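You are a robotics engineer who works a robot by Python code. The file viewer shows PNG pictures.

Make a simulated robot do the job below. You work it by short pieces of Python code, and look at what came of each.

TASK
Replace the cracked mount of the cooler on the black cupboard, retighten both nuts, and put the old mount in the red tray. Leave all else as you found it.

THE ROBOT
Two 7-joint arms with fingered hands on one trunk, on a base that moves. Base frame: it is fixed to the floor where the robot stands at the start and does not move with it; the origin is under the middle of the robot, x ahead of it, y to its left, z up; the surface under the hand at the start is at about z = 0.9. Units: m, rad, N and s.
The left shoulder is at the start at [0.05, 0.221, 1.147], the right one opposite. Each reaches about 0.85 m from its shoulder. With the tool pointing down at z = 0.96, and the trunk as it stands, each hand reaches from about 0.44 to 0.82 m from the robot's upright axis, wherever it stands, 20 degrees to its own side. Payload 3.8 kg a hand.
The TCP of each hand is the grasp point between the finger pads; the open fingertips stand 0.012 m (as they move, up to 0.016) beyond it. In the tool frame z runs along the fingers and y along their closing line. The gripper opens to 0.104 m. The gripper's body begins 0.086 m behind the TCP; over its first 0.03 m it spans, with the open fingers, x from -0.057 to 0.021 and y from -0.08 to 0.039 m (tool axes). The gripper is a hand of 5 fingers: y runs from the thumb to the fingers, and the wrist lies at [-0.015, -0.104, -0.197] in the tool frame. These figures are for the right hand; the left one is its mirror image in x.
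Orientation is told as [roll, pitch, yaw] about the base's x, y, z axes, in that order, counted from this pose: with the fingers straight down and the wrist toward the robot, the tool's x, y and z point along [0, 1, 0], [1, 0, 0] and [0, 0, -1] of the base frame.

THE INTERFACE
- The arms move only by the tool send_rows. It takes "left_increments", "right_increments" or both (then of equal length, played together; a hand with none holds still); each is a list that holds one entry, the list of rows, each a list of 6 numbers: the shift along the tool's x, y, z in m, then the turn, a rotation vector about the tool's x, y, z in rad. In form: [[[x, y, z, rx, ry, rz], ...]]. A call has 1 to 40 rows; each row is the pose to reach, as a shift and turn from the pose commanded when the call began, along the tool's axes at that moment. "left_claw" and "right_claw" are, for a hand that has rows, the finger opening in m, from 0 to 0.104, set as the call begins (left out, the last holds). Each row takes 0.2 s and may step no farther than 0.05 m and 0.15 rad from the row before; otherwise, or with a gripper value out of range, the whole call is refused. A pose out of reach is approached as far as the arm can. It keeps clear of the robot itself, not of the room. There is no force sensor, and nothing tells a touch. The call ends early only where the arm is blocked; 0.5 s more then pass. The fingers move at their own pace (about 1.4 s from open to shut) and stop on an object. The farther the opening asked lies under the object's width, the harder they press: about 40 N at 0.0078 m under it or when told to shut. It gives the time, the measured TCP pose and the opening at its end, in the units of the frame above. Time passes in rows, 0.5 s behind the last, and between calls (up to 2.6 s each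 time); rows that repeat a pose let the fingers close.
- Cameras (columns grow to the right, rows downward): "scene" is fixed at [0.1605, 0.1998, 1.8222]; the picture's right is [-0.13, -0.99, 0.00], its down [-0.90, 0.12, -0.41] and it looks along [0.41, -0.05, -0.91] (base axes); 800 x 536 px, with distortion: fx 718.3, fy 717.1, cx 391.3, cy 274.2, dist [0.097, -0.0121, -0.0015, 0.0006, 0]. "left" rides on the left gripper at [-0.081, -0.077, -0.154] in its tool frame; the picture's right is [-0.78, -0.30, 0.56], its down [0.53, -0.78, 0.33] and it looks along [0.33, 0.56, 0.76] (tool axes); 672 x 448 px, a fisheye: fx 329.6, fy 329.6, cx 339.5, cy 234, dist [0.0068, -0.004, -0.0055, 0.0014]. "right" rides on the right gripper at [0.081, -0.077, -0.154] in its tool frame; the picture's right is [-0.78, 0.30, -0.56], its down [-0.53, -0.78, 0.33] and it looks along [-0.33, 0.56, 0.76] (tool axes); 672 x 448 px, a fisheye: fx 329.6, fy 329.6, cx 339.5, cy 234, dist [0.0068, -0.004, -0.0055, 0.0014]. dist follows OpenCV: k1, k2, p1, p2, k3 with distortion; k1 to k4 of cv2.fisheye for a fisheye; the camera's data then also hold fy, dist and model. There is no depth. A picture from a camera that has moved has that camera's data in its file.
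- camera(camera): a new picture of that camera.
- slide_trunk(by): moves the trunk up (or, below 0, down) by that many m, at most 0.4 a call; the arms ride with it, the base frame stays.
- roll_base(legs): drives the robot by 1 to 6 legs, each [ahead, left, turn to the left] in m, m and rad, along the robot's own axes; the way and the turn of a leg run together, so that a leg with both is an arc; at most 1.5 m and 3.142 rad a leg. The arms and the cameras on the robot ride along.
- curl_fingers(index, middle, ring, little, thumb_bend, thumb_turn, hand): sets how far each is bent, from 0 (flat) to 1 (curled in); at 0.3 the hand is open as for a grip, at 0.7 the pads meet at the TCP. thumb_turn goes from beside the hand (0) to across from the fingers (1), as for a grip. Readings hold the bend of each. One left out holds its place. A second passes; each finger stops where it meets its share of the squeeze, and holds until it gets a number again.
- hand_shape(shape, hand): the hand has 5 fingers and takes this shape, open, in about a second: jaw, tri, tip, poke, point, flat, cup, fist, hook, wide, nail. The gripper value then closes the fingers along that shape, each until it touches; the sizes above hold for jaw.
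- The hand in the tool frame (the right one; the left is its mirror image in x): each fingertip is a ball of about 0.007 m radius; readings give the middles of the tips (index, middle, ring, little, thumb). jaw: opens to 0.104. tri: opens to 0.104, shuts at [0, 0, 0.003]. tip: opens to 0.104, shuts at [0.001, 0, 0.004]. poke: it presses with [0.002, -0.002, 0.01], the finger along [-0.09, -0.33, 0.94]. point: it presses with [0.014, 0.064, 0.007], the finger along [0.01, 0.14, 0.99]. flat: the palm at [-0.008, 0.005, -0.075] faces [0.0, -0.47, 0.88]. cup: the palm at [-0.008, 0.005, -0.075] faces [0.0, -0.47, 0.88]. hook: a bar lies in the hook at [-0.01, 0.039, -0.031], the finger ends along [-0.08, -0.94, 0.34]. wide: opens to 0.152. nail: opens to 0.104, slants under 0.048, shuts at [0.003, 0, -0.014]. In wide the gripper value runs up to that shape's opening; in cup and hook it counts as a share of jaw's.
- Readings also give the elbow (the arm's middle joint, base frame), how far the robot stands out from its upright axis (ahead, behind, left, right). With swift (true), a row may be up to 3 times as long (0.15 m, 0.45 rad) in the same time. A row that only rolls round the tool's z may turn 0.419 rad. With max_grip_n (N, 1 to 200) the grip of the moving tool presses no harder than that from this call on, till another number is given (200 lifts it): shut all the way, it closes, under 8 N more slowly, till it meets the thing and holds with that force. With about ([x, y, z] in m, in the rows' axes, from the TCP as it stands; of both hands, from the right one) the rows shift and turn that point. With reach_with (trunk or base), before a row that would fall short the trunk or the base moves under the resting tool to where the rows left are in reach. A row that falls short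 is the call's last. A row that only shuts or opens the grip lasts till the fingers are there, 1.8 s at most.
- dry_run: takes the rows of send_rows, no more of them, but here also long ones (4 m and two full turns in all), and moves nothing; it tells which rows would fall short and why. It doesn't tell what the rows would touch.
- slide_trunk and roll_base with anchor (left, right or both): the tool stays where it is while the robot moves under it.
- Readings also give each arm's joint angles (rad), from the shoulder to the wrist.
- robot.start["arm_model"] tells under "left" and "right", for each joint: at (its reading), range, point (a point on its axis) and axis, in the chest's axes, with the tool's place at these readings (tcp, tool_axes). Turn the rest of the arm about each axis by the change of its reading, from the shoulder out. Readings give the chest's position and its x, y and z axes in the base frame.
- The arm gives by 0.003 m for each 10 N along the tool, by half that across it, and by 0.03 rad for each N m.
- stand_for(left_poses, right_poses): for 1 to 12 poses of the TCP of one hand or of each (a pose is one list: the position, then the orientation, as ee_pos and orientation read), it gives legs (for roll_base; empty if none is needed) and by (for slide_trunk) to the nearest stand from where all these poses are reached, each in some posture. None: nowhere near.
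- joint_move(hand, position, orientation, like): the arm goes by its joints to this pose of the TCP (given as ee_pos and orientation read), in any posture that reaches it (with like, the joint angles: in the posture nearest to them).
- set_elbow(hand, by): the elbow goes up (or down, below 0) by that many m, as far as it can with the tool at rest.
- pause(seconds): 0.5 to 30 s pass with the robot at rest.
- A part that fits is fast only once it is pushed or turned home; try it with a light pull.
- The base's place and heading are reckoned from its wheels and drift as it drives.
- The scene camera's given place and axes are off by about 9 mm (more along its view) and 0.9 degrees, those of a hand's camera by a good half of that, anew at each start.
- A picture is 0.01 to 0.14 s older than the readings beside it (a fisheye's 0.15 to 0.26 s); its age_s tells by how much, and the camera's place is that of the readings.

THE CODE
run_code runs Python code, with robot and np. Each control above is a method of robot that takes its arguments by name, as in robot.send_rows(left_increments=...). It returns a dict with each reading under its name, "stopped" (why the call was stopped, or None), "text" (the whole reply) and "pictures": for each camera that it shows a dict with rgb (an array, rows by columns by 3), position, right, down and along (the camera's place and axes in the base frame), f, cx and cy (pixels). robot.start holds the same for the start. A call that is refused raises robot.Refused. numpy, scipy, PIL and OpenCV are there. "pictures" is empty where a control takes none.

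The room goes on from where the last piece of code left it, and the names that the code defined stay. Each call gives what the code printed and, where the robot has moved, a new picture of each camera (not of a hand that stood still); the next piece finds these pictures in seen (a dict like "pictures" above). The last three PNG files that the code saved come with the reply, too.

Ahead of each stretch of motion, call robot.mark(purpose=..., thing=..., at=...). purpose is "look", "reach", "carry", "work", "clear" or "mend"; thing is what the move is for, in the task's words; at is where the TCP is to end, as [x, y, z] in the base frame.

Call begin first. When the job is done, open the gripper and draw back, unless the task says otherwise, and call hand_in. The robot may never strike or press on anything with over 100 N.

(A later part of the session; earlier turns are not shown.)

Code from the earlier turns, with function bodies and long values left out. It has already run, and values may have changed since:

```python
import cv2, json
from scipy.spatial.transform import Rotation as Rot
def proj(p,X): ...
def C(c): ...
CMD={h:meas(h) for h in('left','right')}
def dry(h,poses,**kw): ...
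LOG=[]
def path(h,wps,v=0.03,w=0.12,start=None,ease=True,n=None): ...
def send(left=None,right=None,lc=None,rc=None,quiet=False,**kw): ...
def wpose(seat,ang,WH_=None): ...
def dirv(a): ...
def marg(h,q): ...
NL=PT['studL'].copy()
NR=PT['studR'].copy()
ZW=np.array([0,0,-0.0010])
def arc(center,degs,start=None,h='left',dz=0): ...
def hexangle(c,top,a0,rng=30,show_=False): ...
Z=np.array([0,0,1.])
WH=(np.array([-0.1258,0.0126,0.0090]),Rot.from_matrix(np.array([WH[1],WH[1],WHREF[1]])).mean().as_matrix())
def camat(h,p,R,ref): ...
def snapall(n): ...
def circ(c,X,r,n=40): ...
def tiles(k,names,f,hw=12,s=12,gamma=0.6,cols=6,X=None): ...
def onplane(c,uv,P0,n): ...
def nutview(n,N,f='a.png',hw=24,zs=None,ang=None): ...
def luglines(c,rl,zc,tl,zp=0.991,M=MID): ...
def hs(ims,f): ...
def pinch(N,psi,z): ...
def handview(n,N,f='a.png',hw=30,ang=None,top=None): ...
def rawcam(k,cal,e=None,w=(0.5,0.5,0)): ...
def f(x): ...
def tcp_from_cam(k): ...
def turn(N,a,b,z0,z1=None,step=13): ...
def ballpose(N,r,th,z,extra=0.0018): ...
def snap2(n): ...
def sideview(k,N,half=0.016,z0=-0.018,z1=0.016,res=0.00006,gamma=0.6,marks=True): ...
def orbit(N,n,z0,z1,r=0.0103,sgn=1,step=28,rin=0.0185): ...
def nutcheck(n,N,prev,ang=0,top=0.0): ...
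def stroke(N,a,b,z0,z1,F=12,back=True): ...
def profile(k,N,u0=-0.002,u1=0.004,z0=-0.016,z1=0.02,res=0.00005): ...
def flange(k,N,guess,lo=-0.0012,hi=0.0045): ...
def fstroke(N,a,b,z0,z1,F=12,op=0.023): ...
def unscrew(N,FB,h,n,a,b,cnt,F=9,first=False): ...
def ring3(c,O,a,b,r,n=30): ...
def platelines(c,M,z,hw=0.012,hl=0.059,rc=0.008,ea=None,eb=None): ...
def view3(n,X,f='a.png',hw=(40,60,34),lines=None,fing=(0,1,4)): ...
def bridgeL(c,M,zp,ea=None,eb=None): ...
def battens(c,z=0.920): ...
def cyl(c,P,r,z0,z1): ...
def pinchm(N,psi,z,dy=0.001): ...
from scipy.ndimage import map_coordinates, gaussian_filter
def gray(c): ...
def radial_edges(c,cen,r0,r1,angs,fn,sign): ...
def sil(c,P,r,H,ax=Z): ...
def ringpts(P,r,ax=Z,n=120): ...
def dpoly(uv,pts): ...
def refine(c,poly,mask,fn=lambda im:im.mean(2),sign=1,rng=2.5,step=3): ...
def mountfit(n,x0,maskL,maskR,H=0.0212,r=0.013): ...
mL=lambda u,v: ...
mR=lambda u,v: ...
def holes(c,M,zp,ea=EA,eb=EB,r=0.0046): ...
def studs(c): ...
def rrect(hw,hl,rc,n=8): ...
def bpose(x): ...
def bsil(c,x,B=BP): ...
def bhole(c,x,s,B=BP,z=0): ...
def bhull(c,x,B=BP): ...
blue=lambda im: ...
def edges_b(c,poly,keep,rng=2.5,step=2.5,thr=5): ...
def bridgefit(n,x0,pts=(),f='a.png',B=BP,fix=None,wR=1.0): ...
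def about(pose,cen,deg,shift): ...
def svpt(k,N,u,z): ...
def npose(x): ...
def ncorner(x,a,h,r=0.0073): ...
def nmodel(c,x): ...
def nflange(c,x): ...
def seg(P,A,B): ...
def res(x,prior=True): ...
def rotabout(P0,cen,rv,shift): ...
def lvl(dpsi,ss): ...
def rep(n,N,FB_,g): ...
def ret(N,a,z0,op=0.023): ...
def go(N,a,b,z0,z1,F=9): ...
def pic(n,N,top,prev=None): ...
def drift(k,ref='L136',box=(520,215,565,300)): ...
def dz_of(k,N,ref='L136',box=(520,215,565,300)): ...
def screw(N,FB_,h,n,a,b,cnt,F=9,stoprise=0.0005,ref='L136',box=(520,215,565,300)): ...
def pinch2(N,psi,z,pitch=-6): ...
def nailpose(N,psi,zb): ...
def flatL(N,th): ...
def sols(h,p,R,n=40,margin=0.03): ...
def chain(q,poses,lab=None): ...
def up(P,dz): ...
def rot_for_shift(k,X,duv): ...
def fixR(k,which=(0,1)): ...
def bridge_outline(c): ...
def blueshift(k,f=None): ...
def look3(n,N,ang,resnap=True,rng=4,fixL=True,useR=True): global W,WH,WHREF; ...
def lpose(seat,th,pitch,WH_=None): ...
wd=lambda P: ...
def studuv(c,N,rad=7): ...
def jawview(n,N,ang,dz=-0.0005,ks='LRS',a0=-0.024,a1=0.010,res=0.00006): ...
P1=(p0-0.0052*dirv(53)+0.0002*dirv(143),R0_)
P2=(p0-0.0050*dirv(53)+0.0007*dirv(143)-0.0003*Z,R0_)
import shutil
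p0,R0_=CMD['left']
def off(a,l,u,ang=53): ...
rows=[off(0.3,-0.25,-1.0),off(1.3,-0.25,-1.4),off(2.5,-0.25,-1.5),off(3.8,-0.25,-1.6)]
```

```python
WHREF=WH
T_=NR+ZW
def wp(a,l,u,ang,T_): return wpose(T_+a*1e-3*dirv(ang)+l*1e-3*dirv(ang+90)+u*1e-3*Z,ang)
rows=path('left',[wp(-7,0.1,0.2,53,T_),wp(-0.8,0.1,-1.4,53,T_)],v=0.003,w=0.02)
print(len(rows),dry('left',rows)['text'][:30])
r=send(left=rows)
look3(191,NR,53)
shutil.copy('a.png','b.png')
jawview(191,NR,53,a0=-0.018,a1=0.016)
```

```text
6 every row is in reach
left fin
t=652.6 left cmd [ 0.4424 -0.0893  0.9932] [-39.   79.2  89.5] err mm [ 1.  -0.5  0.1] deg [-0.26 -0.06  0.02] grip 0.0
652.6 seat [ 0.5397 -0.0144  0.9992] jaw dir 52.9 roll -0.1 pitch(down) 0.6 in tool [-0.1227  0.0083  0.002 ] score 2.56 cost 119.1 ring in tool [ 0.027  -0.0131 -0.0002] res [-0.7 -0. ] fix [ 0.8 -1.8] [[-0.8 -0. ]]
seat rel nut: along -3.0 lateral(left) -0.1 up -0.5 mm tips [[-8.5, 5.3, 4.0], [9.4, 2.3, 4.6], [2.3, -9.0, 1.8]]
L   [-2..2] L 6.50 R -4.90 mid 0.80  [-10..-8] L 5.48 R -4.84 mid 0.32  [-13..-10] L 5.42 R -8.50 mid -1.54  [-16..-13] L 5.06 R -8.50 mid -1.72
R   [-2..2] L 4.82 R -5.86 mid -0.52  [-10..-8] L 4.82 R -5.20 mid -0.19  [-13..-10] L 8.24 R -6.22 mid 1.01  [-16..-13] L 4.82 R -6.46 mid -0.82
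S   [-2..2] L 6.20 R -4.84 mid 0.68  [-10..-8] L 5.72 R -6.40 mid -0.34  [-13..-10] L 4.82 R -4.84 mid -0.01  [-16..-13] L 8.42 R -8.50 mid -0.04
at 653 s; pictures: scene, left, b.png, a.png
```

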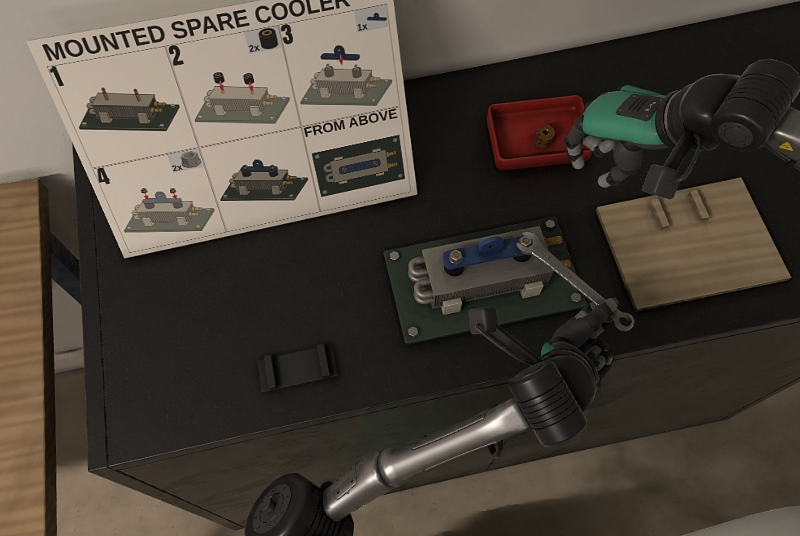

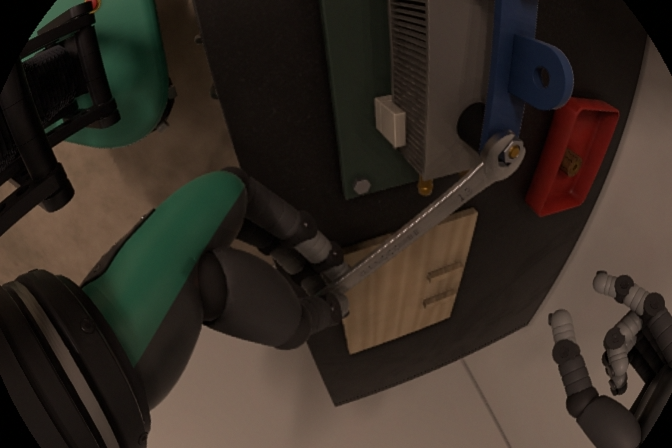

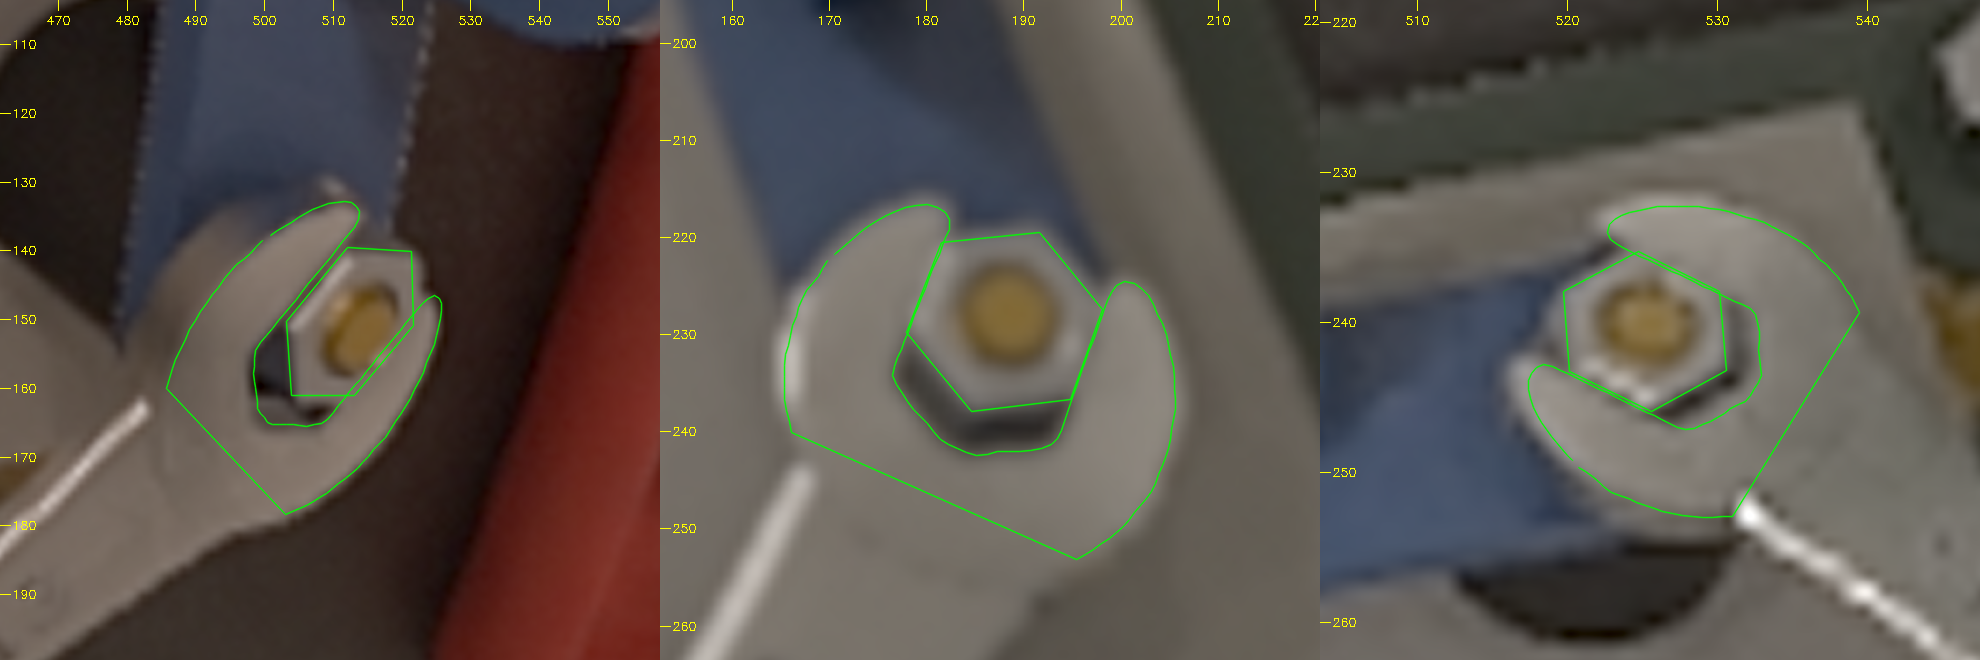

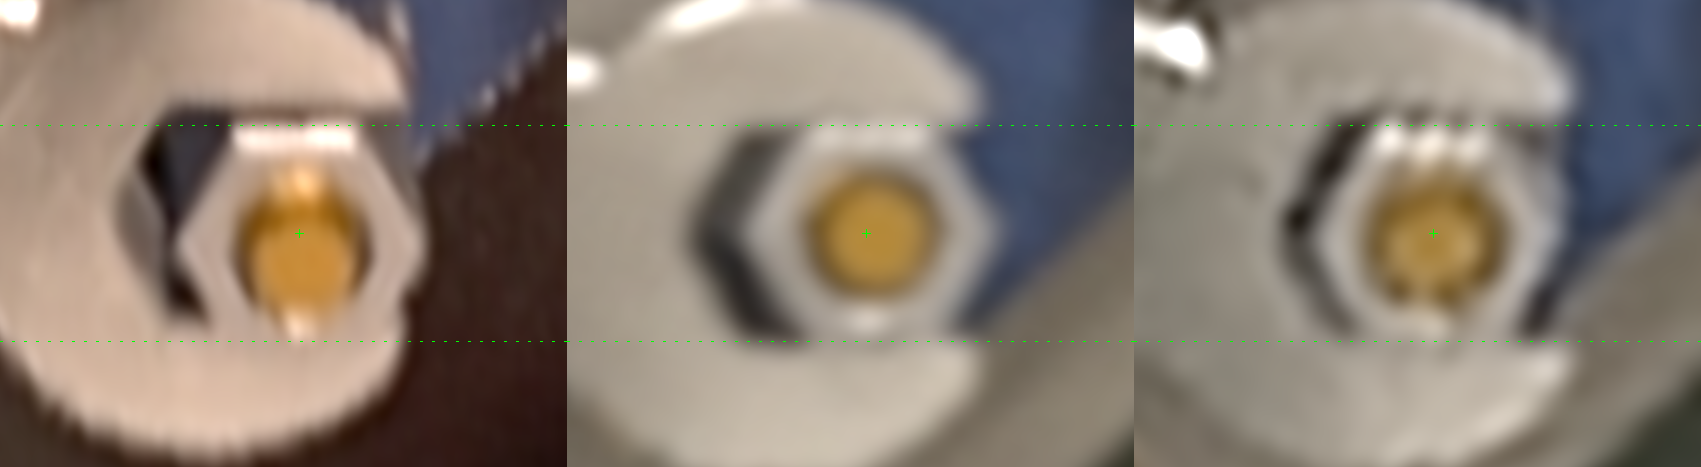

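```python
WHREF=WH
p0,R0_=CMD['left']
S0=(p0+0.002*dirv(53)-0.0006*Z,R0_)
rows=[S0]+arc(NR,[-2,-6,-11,-16,-21,-25],start=S0)
print(dry('left',rows)['text'][:30])
robot.mark(purpose="work",thing="tighten the right nut with the spanner",at=[float(x) for x in rows[-1][0]])
r=send(left=rows)
look3(192,NR,28)
shutil.copy('a.png','b.png')
jawview(192,NR,28,a0=-0.018,a1=0.016)
print([hexangle(C(k+'192'),NR-0.0003*Z,35) for k in 'LRS'])
```

```text
every row is in reach
left fin
t=654.4 left cmd [ 0.4207 -0.0393  0.9926] [-39.   79.2  64.5] err mm [ 0.8 -0.5 -0.8] deg [-0.1   0.    0.21] grip 0.0002
654.4 seat [ 0.5407 -0.0124  0.999 ] jaw dir 27.6 roll -0.7 pitch(down) -1.2 in tool [-0.1229  0.008   0.0018] score 2.5 cost 73.5 ring in tool [ 0.0273 -0.0086 -0.0004] res [ 0.  -0.3] fix [-1.9 -0.3] [[-1.   0.4]]
seat rel nut: along -0.8 lateral(left) -0.1 up -0.8 mm tips [[-5.7, 4.7, 4.8], [9.7, 3.9, 4.2], [2.3, -9.0, 1.8]]
L   [-2..2] L 6.50 R -4.96 mid 0.77  [-10..-8] L 7.04 R -5.80 mid 0.62  [-13..-10] L 8.36 R -8.50 mid -0.07  [-16..-13] L 5.60 R -7.12 mid -0.76
R   [-2..2] L 4.82 R -7.36 mid -1.27  [-10..-8] L 5.42 R -7.72 mid -1.15  [-13..-10] L 8.48 R -8.50 mid -0.01  [-16..-13] L 7.04 R -8.50 mid -0.73
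S   [-2..2] L 6.14 R -4.84 mid 0.65  [-10..-8] L 5.66 R -5.08 mid 0.29  [-13..-10] L 5.12 R -7.48 mid -1.18  [-16..-13] L 8.06 R -7.48 mid 0.29
[np.float64(28.0), np.float64(29.0), np.float64(34.0)]
at 654 s; pictures: scene, left, b.png, a.png
```

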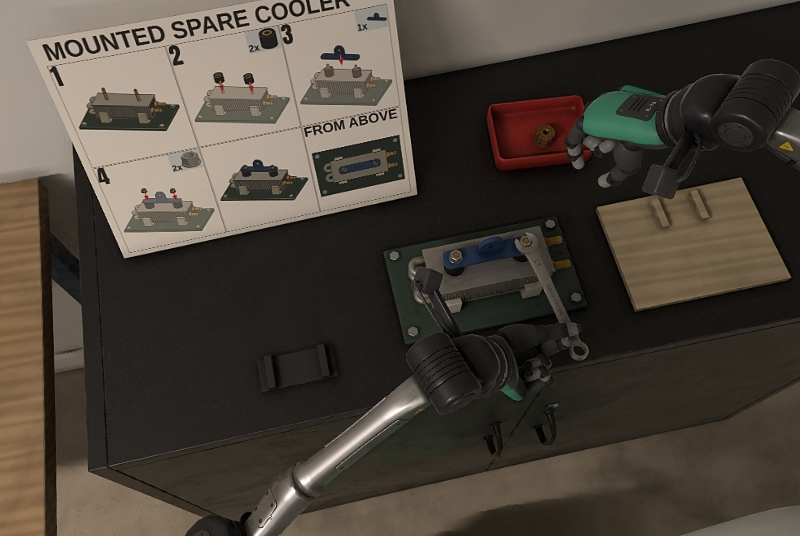

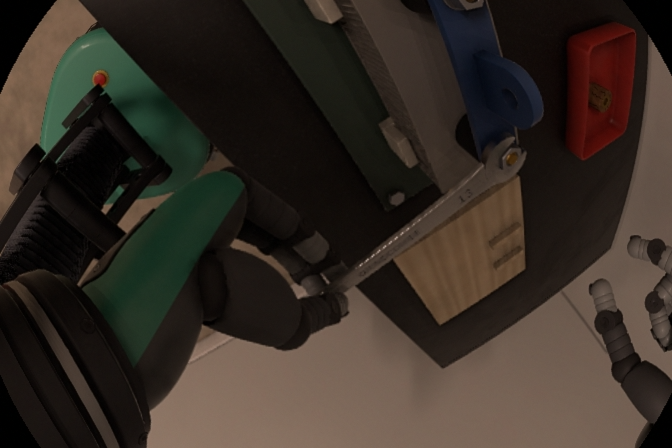

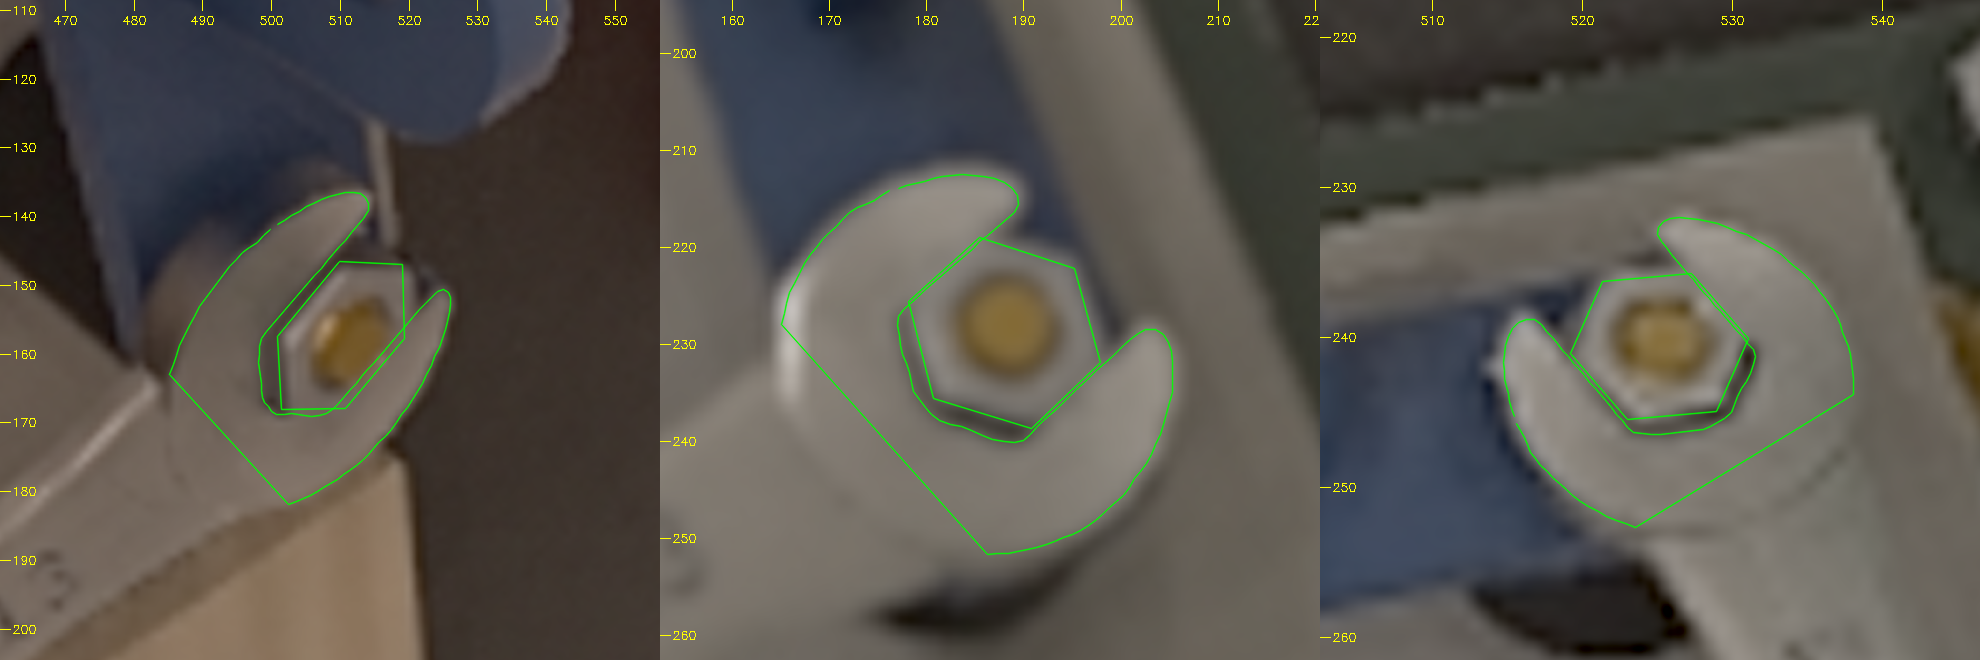

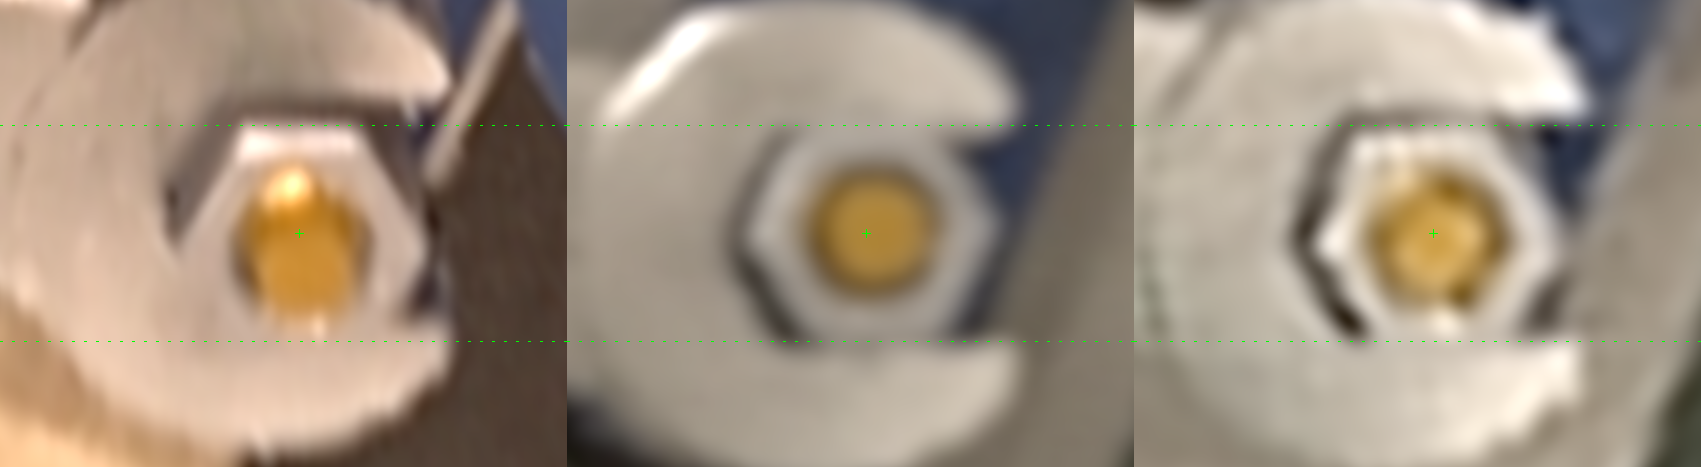

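```python
WHREF=WH
rows=arc(NR,[-3,-8,-13,-18,-22,-25,-26])
print(dry('left',rows)['text'][:30])
r=send(left=rows)
look3(193,NR,3)
shutil.copy('a.png','b.png')
jawview(193,NR,3,a0=-0.018,a1=0.016)
print([hexangle(C(k+'193'),NR-0.0003*Z,10) for k in 'LRS'])
```

```text
every row is in reach
left fin
t=656.3 left cmd [0.4209 0.0164 0.9926] [-39.   79.2  38.5] err mm [-0.5 -0.4 -0.2] deg [-0.2  -0.04 -0.16] grip 0.0002
656.3 seat [ 0.5407 -0.0121  0.9988] jaw dir 2.1 roll 0.5 pitch(down) -1.5 in tool [-0.123   0.0082  0.0019] score 1.59 cost 89.0 ring in tool [ 0.0274 -0.0077  0.001 ] res [ 0.1 -0.5] fix [-2.3 -0.9] [[-1.   0.1]]
seat rel nut: along -0.7 lateral(left) -0.1 up -1.0 mm tips [[-5.7, 4.7, 4.8], [9.7, 3.9, 4.2], [2.3, -9.0, 1.8]]
L   [-2..2] L 6.50 R -5.08 mid 0.71  [-10..-8] L 7.34 R -6.34 mid 0.50  [-13..-10] L 7.64 R -4.84 mid 1.40  [-16..-13] L 7.70 R -6.46 mid 0.62
R   [-2..2] L 4.82 R -6.04 mid -0.61  [-10..-8] L 6.86 R -6.88 mid -0.01  [-13..-10] L 8.48 R -7.00 mid 0.74  [-16..-13] L 8.48 R -8.50 mid -0.01
S   [-2..2] L 7.40 R -4.84 mid 1.28  [-10..-8] L 7.82 R -4.84 mid 1.49  [-13..-10] L 7.22 R -8.44 mid -0.61  [-16..-13] L 8.48 R -8.50 mid -0.01
[np.float64(9.0), np.float64(5.0), np.float64(6.0)]
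at 656 s; pictures: scene, left, b.png, a.png
```

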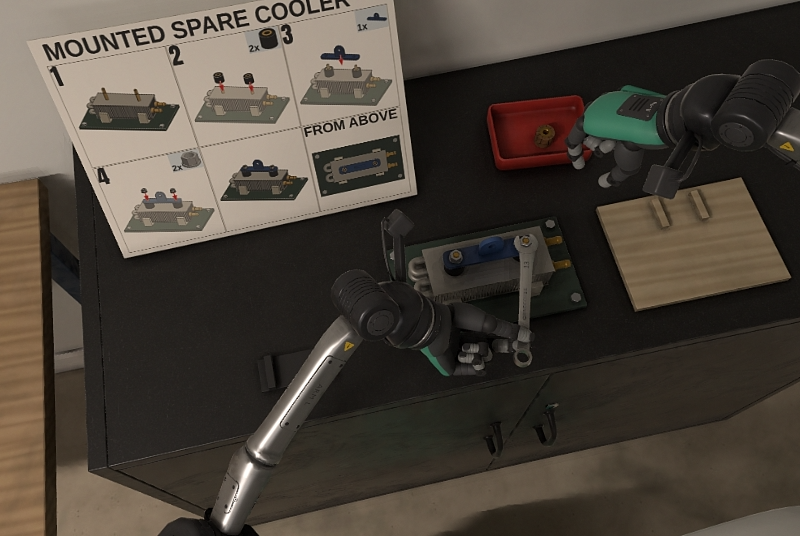

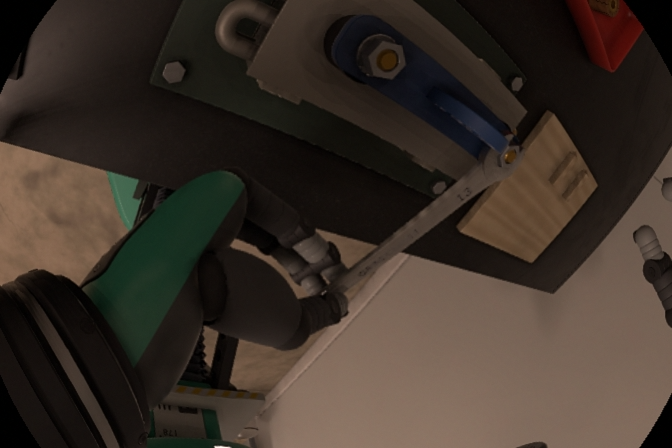

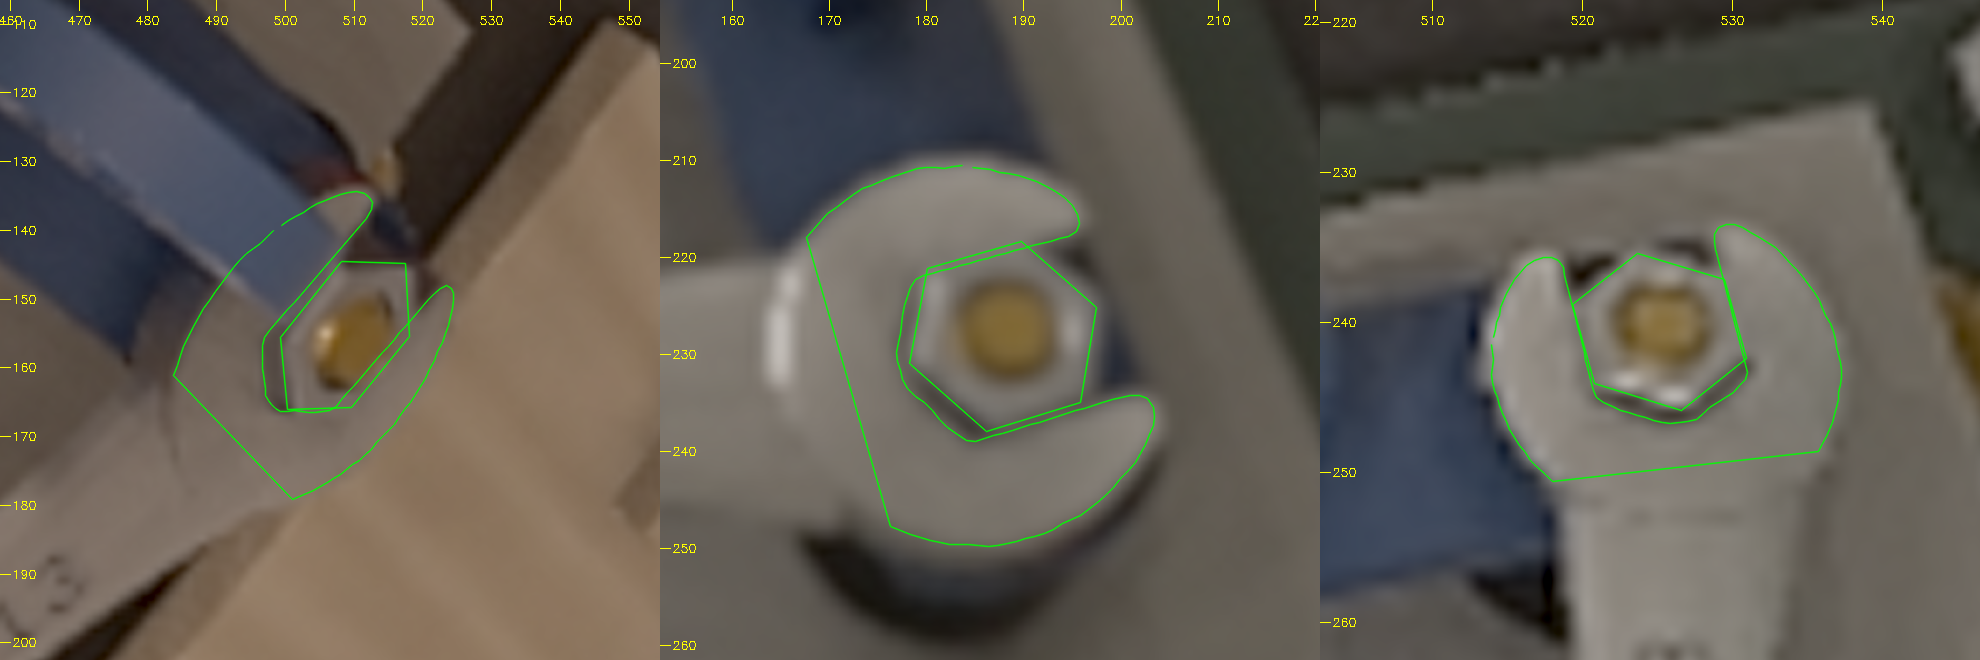

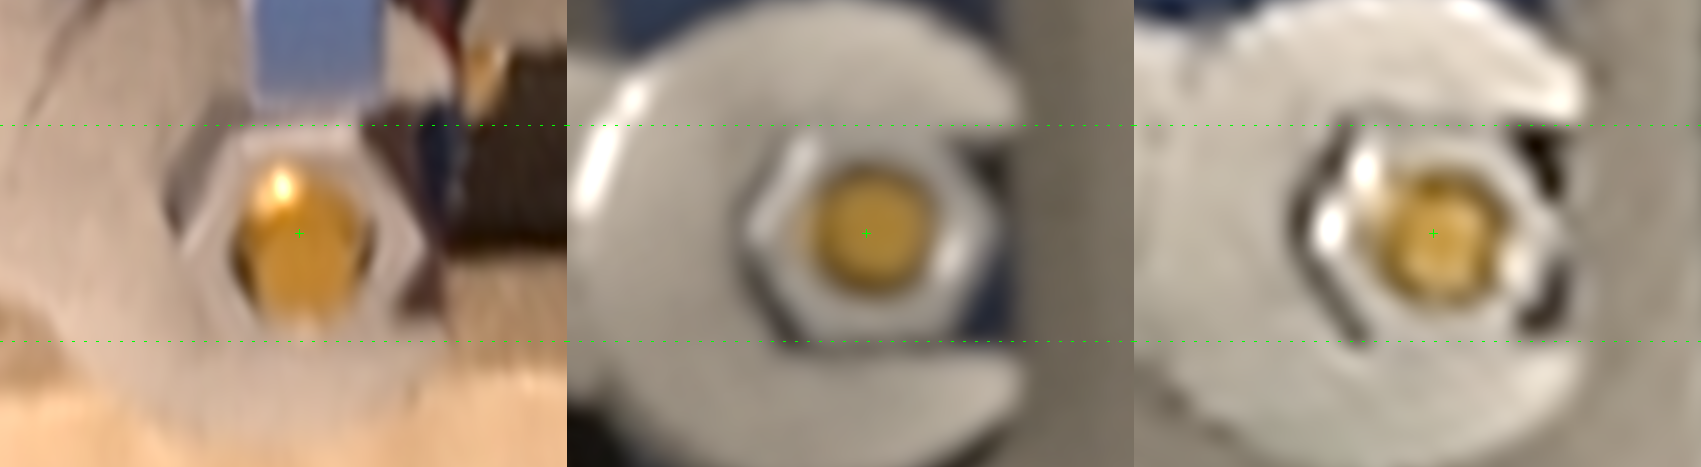

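```python
WHREF=WH
rows=arc(NR,[-1.5,-3,-4.5,-6,-7])
print(dry('left',rows)['text'][:30])
r=send(left=rows)
look3(194,NR,-4)
shutil.copy('a.png','b.png')
jawview(194,NR,-4,a0=-0.018,a1=0.016)
print([hexangle(C(k+'194'),NR-0.0003*Z,2) for k in 'LRS'])
```

```text
every row is in reach
left fin
t=657.8 left cmd [0.4253 0.0308 0.9926] [-39.   79.2  31.5] err mm [-0.6 -1.2  0.2] deg [-0.15  0.35  0.22] grip 0.0
657.8 seat [ 0.541  -0.012   0.9986] jaw dir -4.3 roll 1.0 pitch(down) -1.2 in tool [-0.1232  0.0083  0.0018] score 1.46 cost 88.9 ring in tool [ 0.027  -0.0086  0.0023] res [ 0.1 -0.1] fix [-0.9  0.2] [[0.9 1.1]]
seat rel nut: along -0.4 lateral(left) -0.1 up -1.1 mm tips [[-7.2, 4.4, 4.2], [8.2, 4.1, 4.4], [2.3, -9.0, 1.8]]
L   [-2..2] L 6.44 R -5.08 mid 0.68  [-10..-8] L 8.48 R -6.16 mid 1.16  [-13..-10] L 5.84 R -8.50 mid -1.33  [-16..-13] L 8.48 R -7.78 mid 0.35
R   [-2..2] L 4.82 R -6.04 mid -0.61  [-10..-8] L 5.84 R -6.70 mid -0.43  [-13..-10] L 4.82 R -4.84 mid -0.01  [-16..-13] L 7.28 R -8.50 mid -0.61
S   [-2..2] L 4.82 R -4.84 mid -0.01  [-10..-8] L 8.12 R -5.86 mid 1.13  [-13..-10] L 8.36 R -7.90 mid 0.23  [-16..-13] L 8.48 R -8.26 mid 0.11
[np.float64(-1.0), np.float64(-3.0), np.float64(-1.0)]
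at 658 s; pictures: scene, left, b.png, a.png
```

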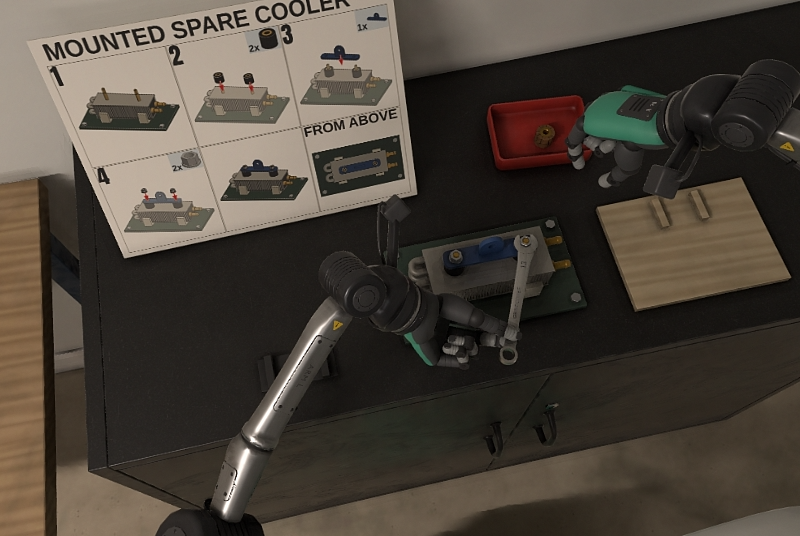

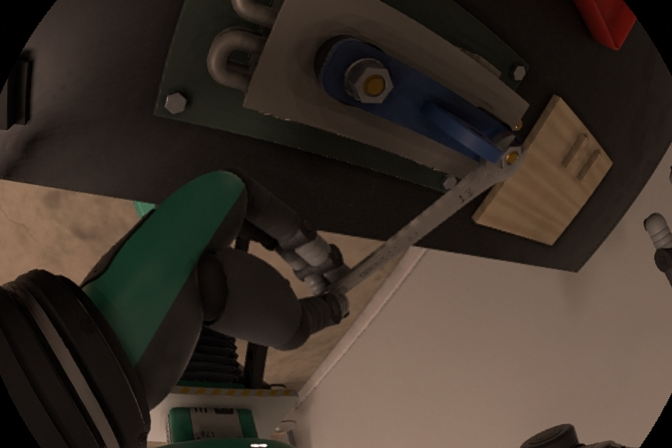

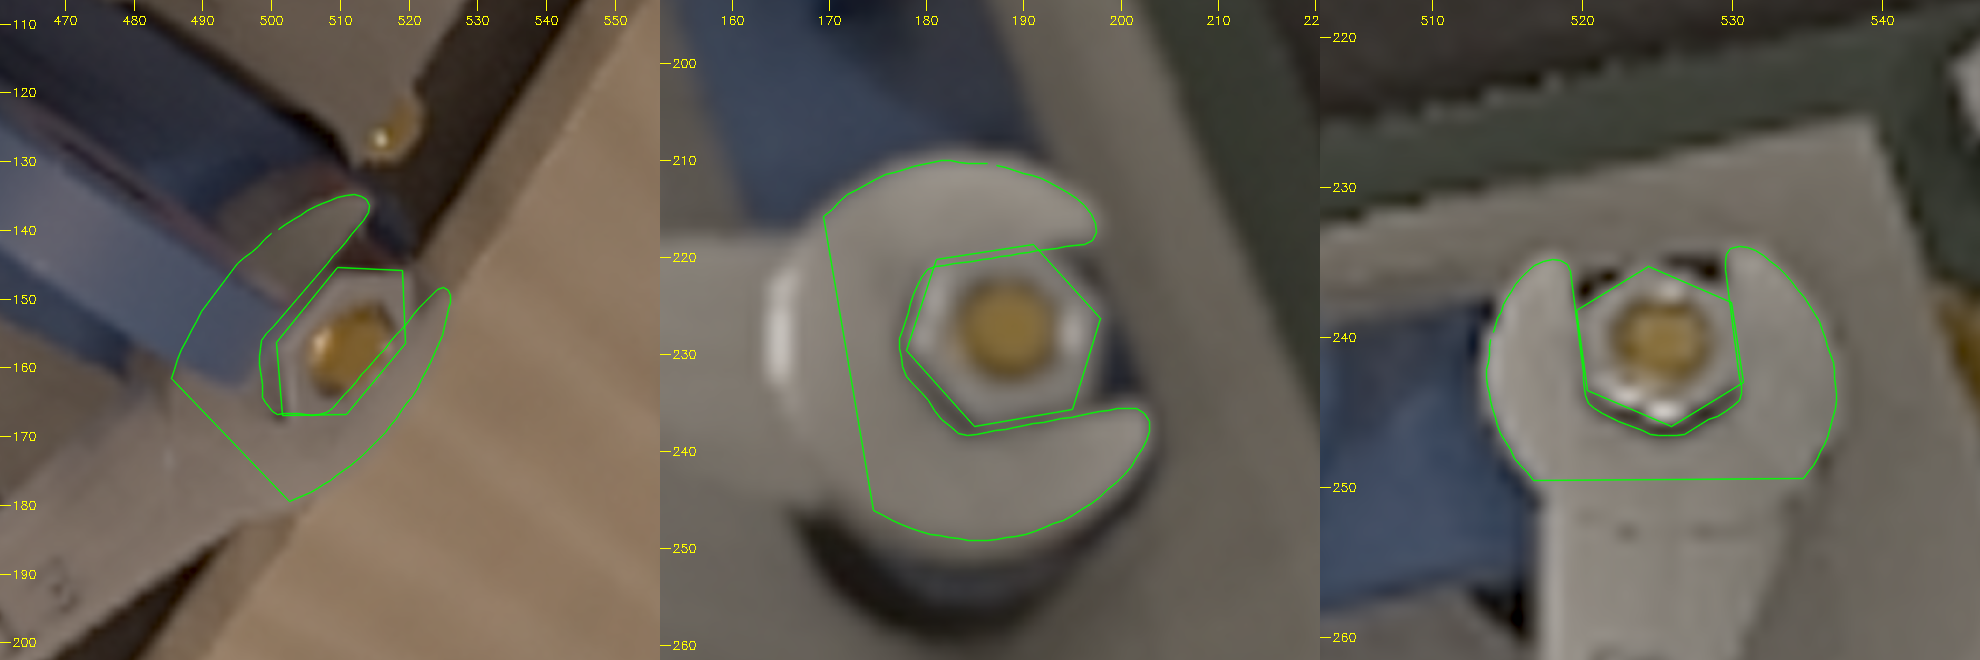

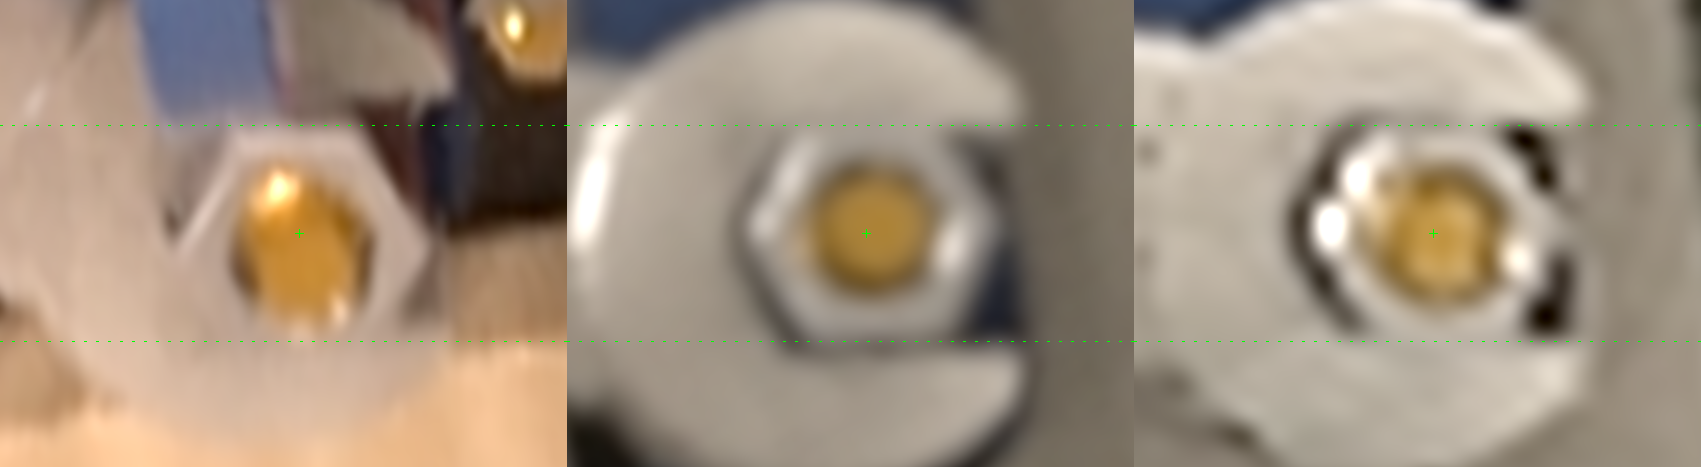

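```python
WHREF=WH
print(dry('left',arc(NR,[-5,-10,-15,-20,-25]))['text'][:400])
rows=arc(NR,[-1.3,-2.6,-3.9,-5])
r=send(left=rows)
look3(195,NR,-8)
shutil.copy('a.png','b.png')
jawview(195,NR,-8,a0=-0.018,a1=0.016)
print([hexangle(C(k+'195'),NR-0.0003*Z,-4) for k in 'LRS'])
```

```text
every row is in reach
left fingertips at the last pose, as now bent (base frame): [[0.458, 0.068, 0.988], [0.447, 0.079, 0.987], [0.482, 0.14, 1.003], [0.476, 0.151, 1.004], [0.45, 0.076, 1.001]]
t=659.0 left cmd [0.4294 0.0408 0.9926] [-39.   79.2  26.5] err mm [-0.8 -2.3  0.4] deg [ 0.   -0.09 -0.06] grip 0.0
659.0 seat [ 0.5408 -0.012   0.9988] jaw dir -9.1 roll 0.1 pitch(down) -0.6 in tool [-0.1231  0.0081  0.0018] score 1.64 cost 87.0 ring in tool [ 0.027  -0.0103  0.0026] res [ 0. -0.] fix [0.6 1.2] [[0.7 0.9]]
seat rel nut: along -0.6 lateral(left) -0.1 up -0.9 mm tips [[-7.2, 4.4, 4.2], [7.4, 4.9, 4.6], [1.8, -9.2, 3.0]]
L   [-2..2] L 6.38 R -5.14 mid 0.62  [-10..-8] L 6.62 R -6.22 mid 0.20  [-13..-10] L 6.32 R -8.50 mid -1.09  [-16..-13] L 8.48 R -5.32 mid 1.58
R   [-2..2] L 4.82 R -5.98 mid -0.58  [-10..-8] L 7.10 R -7.42 mid -0.16  [-13..-10] L 4.82 R -6.58 mid -0.88  [-16..-13] L 8.48 R -8.50 mid -0.01
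S   [-2..2] L 4.82 R -4.84 mid -0.01  [-10..-8] L 7.40 R -6.28 mid 0.56  [-13..-10] L 7.34 R -8.38 mid -0.52  [-16..-13] L 7.76 R -5.86 mid 0.95
[np.float64(-6.0), np.float64(-5.0), np.float64(-9.0)]
at 659 s; pictures: scene, left, b.png, a.png
```

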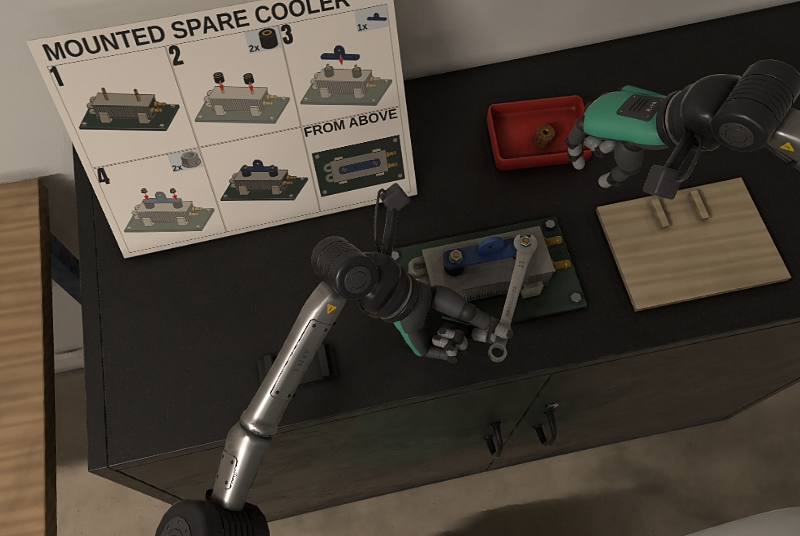

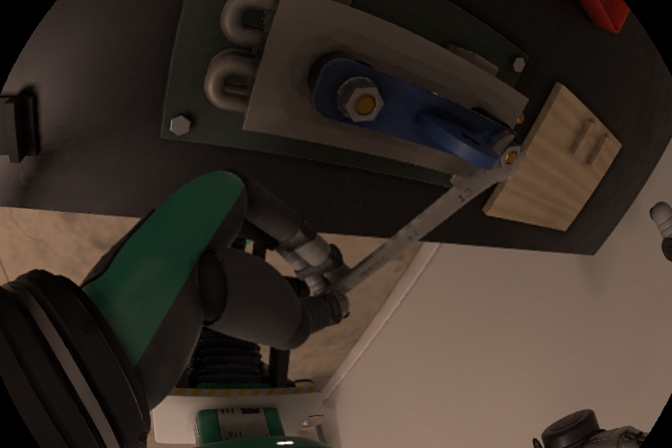

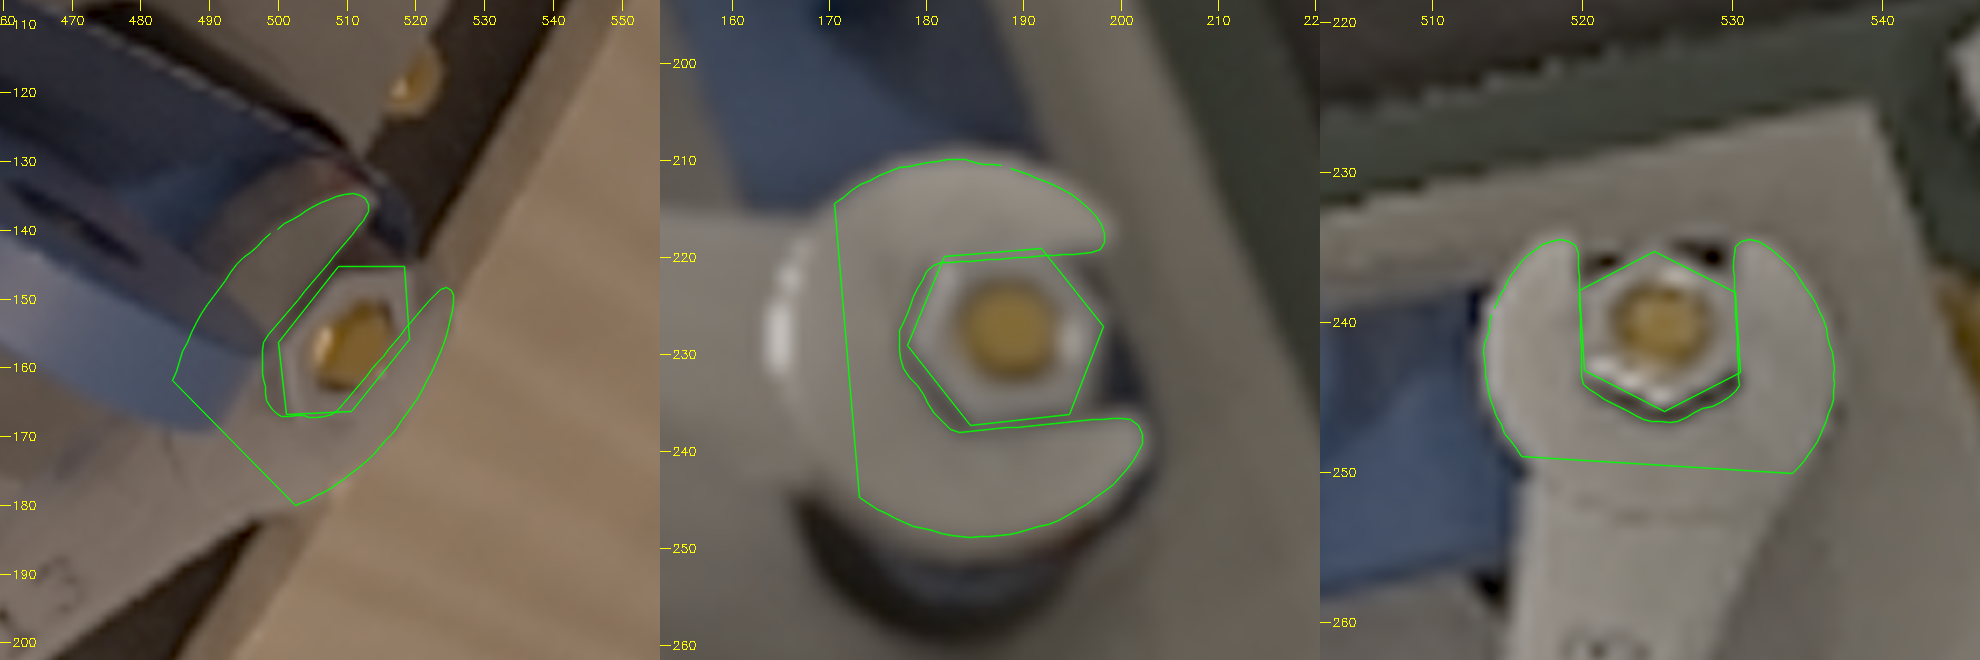

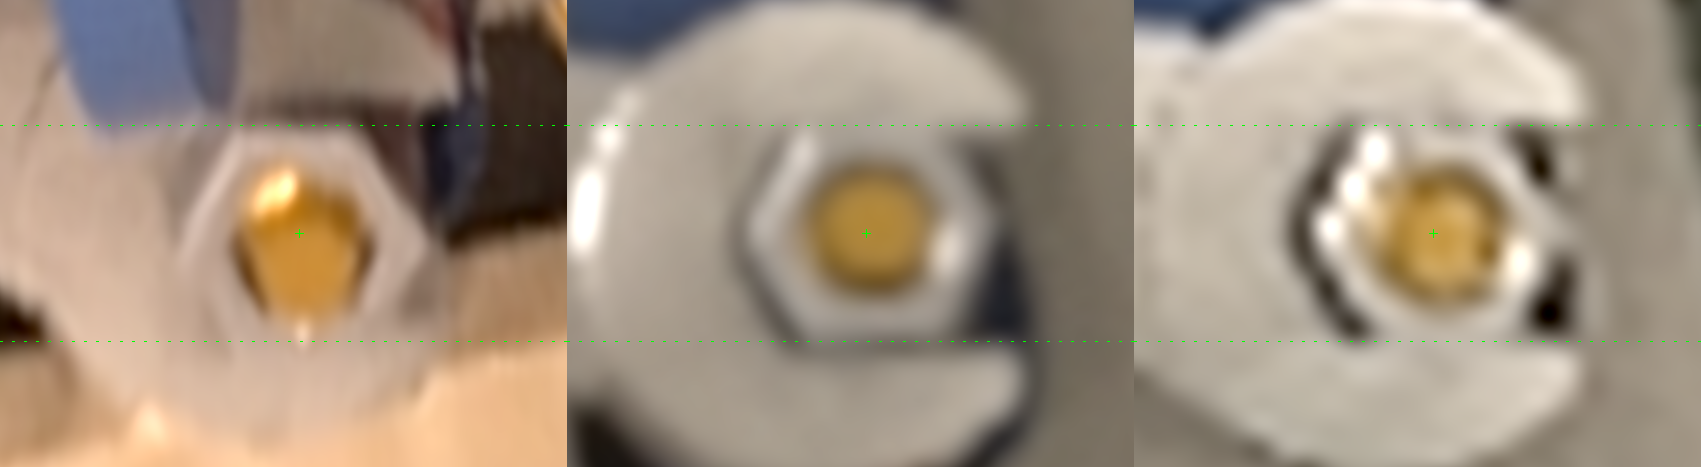

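```python
for l in LOG:
    t,h,(pc,Rc),pm,Rm,g=l
    if h!='left' or not(60<t<330 or t>640): continue
    for nm,N in(('L',NL),('R',NR)):
        d=pc[:2]-N[:2];rr=np.linalg.norm(d)
        # seat roughly along -x of the tool
        s=pc-0.123*Rc[:,0]
        if abs(pc[2]-0.995)<0.015 and np.linalg.norm(s[:2]-N[:2])<0.022:
            tg=np.array([-d[1],d[0]])/rr   # CCW tangent
            e=(pm-pc)[:2]
            print(t,nm,'shank %.1f'%np.degrees(np.arctan2(-d[1],-d[0])),'r %.1f'%(rr*1e3),'err ccw %.1f radial %.1f z %.1f'%(e@tg*1e3,e@d/rr*1e3,(pm-pc)[2]*1e3),'yaw err %.2f'%np.degrees(Rot.from_matrix(Rm@Rc.T).as_rotvec()[2]))
```

```text
103.6 L shank -8.2 r 141.4 err ccw -1.1 radial -0.8 z -0.1 yaw err 0.07
106.2 L shank -9.6 r 124.9 err ccw -1.5 radial 0.4 z -0.3 yaw err -0.13
107.7 L shank -9.6 r 124.9 err ccw -1.7 radial 0.4 z 0.2 yaw err -0.19
109.6 L shank -4.6 r 124.9 err ccw -1.0 radial 1.4 z 0.3 yaw err 0.18
111.5 L shank 1.4 r 124.9 err ccw -0.5 radial 1.2 z -0.9 yaw err -0.08
114.0 L shank 17.4 r 124.9 err ccw -1.2 radial 0.3 z 2.0 yaw err 0.05
115.1 L shank 15.9 r 124.9 err ccw -0.4 radial 0.7 z 0.6 yaw err -0.05
117.1 L shank 17.9 r 144.4 err ccw 0.2 radial -0.6 z -0.0 yaw err 0.12
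120.5 R shank -7.4 r 143.8 err ccw -0.7 radial 0.6 z 1.1 yaw err -0.17
137.3 R shank -8.5 r 126.4 err ccw -1.9 radial 0.1 z 0.5 yaw err -0.27
141.1 R shank -6.7 r 144.4 err ccw -1.7 radial 0.0 z 0.9 yaw err -0.09
143.0 R shank -7.9 r 140.4 err ccw -0.4 radial 0.1 z 1.6 yaw err 0.03
145.0 R shank -8.4 r 137.1 err ccw -0.9 radial 4.0 z 1.4 yaw err -0.11
146.8 R shank -7.9 r 142.0 err ccw -0.2 radial -0.6 z 0.7 yaw err -0.04
149.4 R shank -8.0 r 136.7 err ccw -1.1 radial -0.3 z 0.2 yaw err 0.10
152.7 R shank -0.4 r 127.3 err ccw -0.3 radial -0.7 z 0.5 yaw err -0.38
156.1 R shank 19.1 r 127.3 err ccw -0.7 radial 0.2 z -0.1 yaw err 0.09
647.8 R shank 39.8 r 141.7 err ccw 0.4 radial 0.3 z -0.2 yaw err -0.00
649.3 R shank 39.0 r 134.2 err ccw 0.8 radial 3.4 z 0.2 yaw err -0.10
650.1 R shank 39.2 r 139.2 err ccw -0.6 radial -0.2 z -0.4 yaw err -0.05
651.4 R shank 38.9 r 135.5 err ccw 0.2 radial -0.6 z -1.0 yaw err 0.12
652.6 R shank 38.0 r 125.7 err ccw 1.0 radial -0.5 z 0.1 yaw err 0.02
654.4 R shank 12.8 r 123.7 err ccw 0.7 radial -0.7 z -0.8 yaw err 0.21
656.3 R shank -13.2 r 123.7 err ccw 0.5 radial 0.4 z -0.2 yaw err -0.16
657.8 R shank -20.2 r 123.7 err ccw 1.4 radial 0.1 z 0.2 yaw err 0.22
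659.0 R shank -25.2 r 123.7 err ccw 2.4 radial -0.2 z 0.4 yaw err -0.06
at 659 s; pictures: none, as the robot has not moved
```

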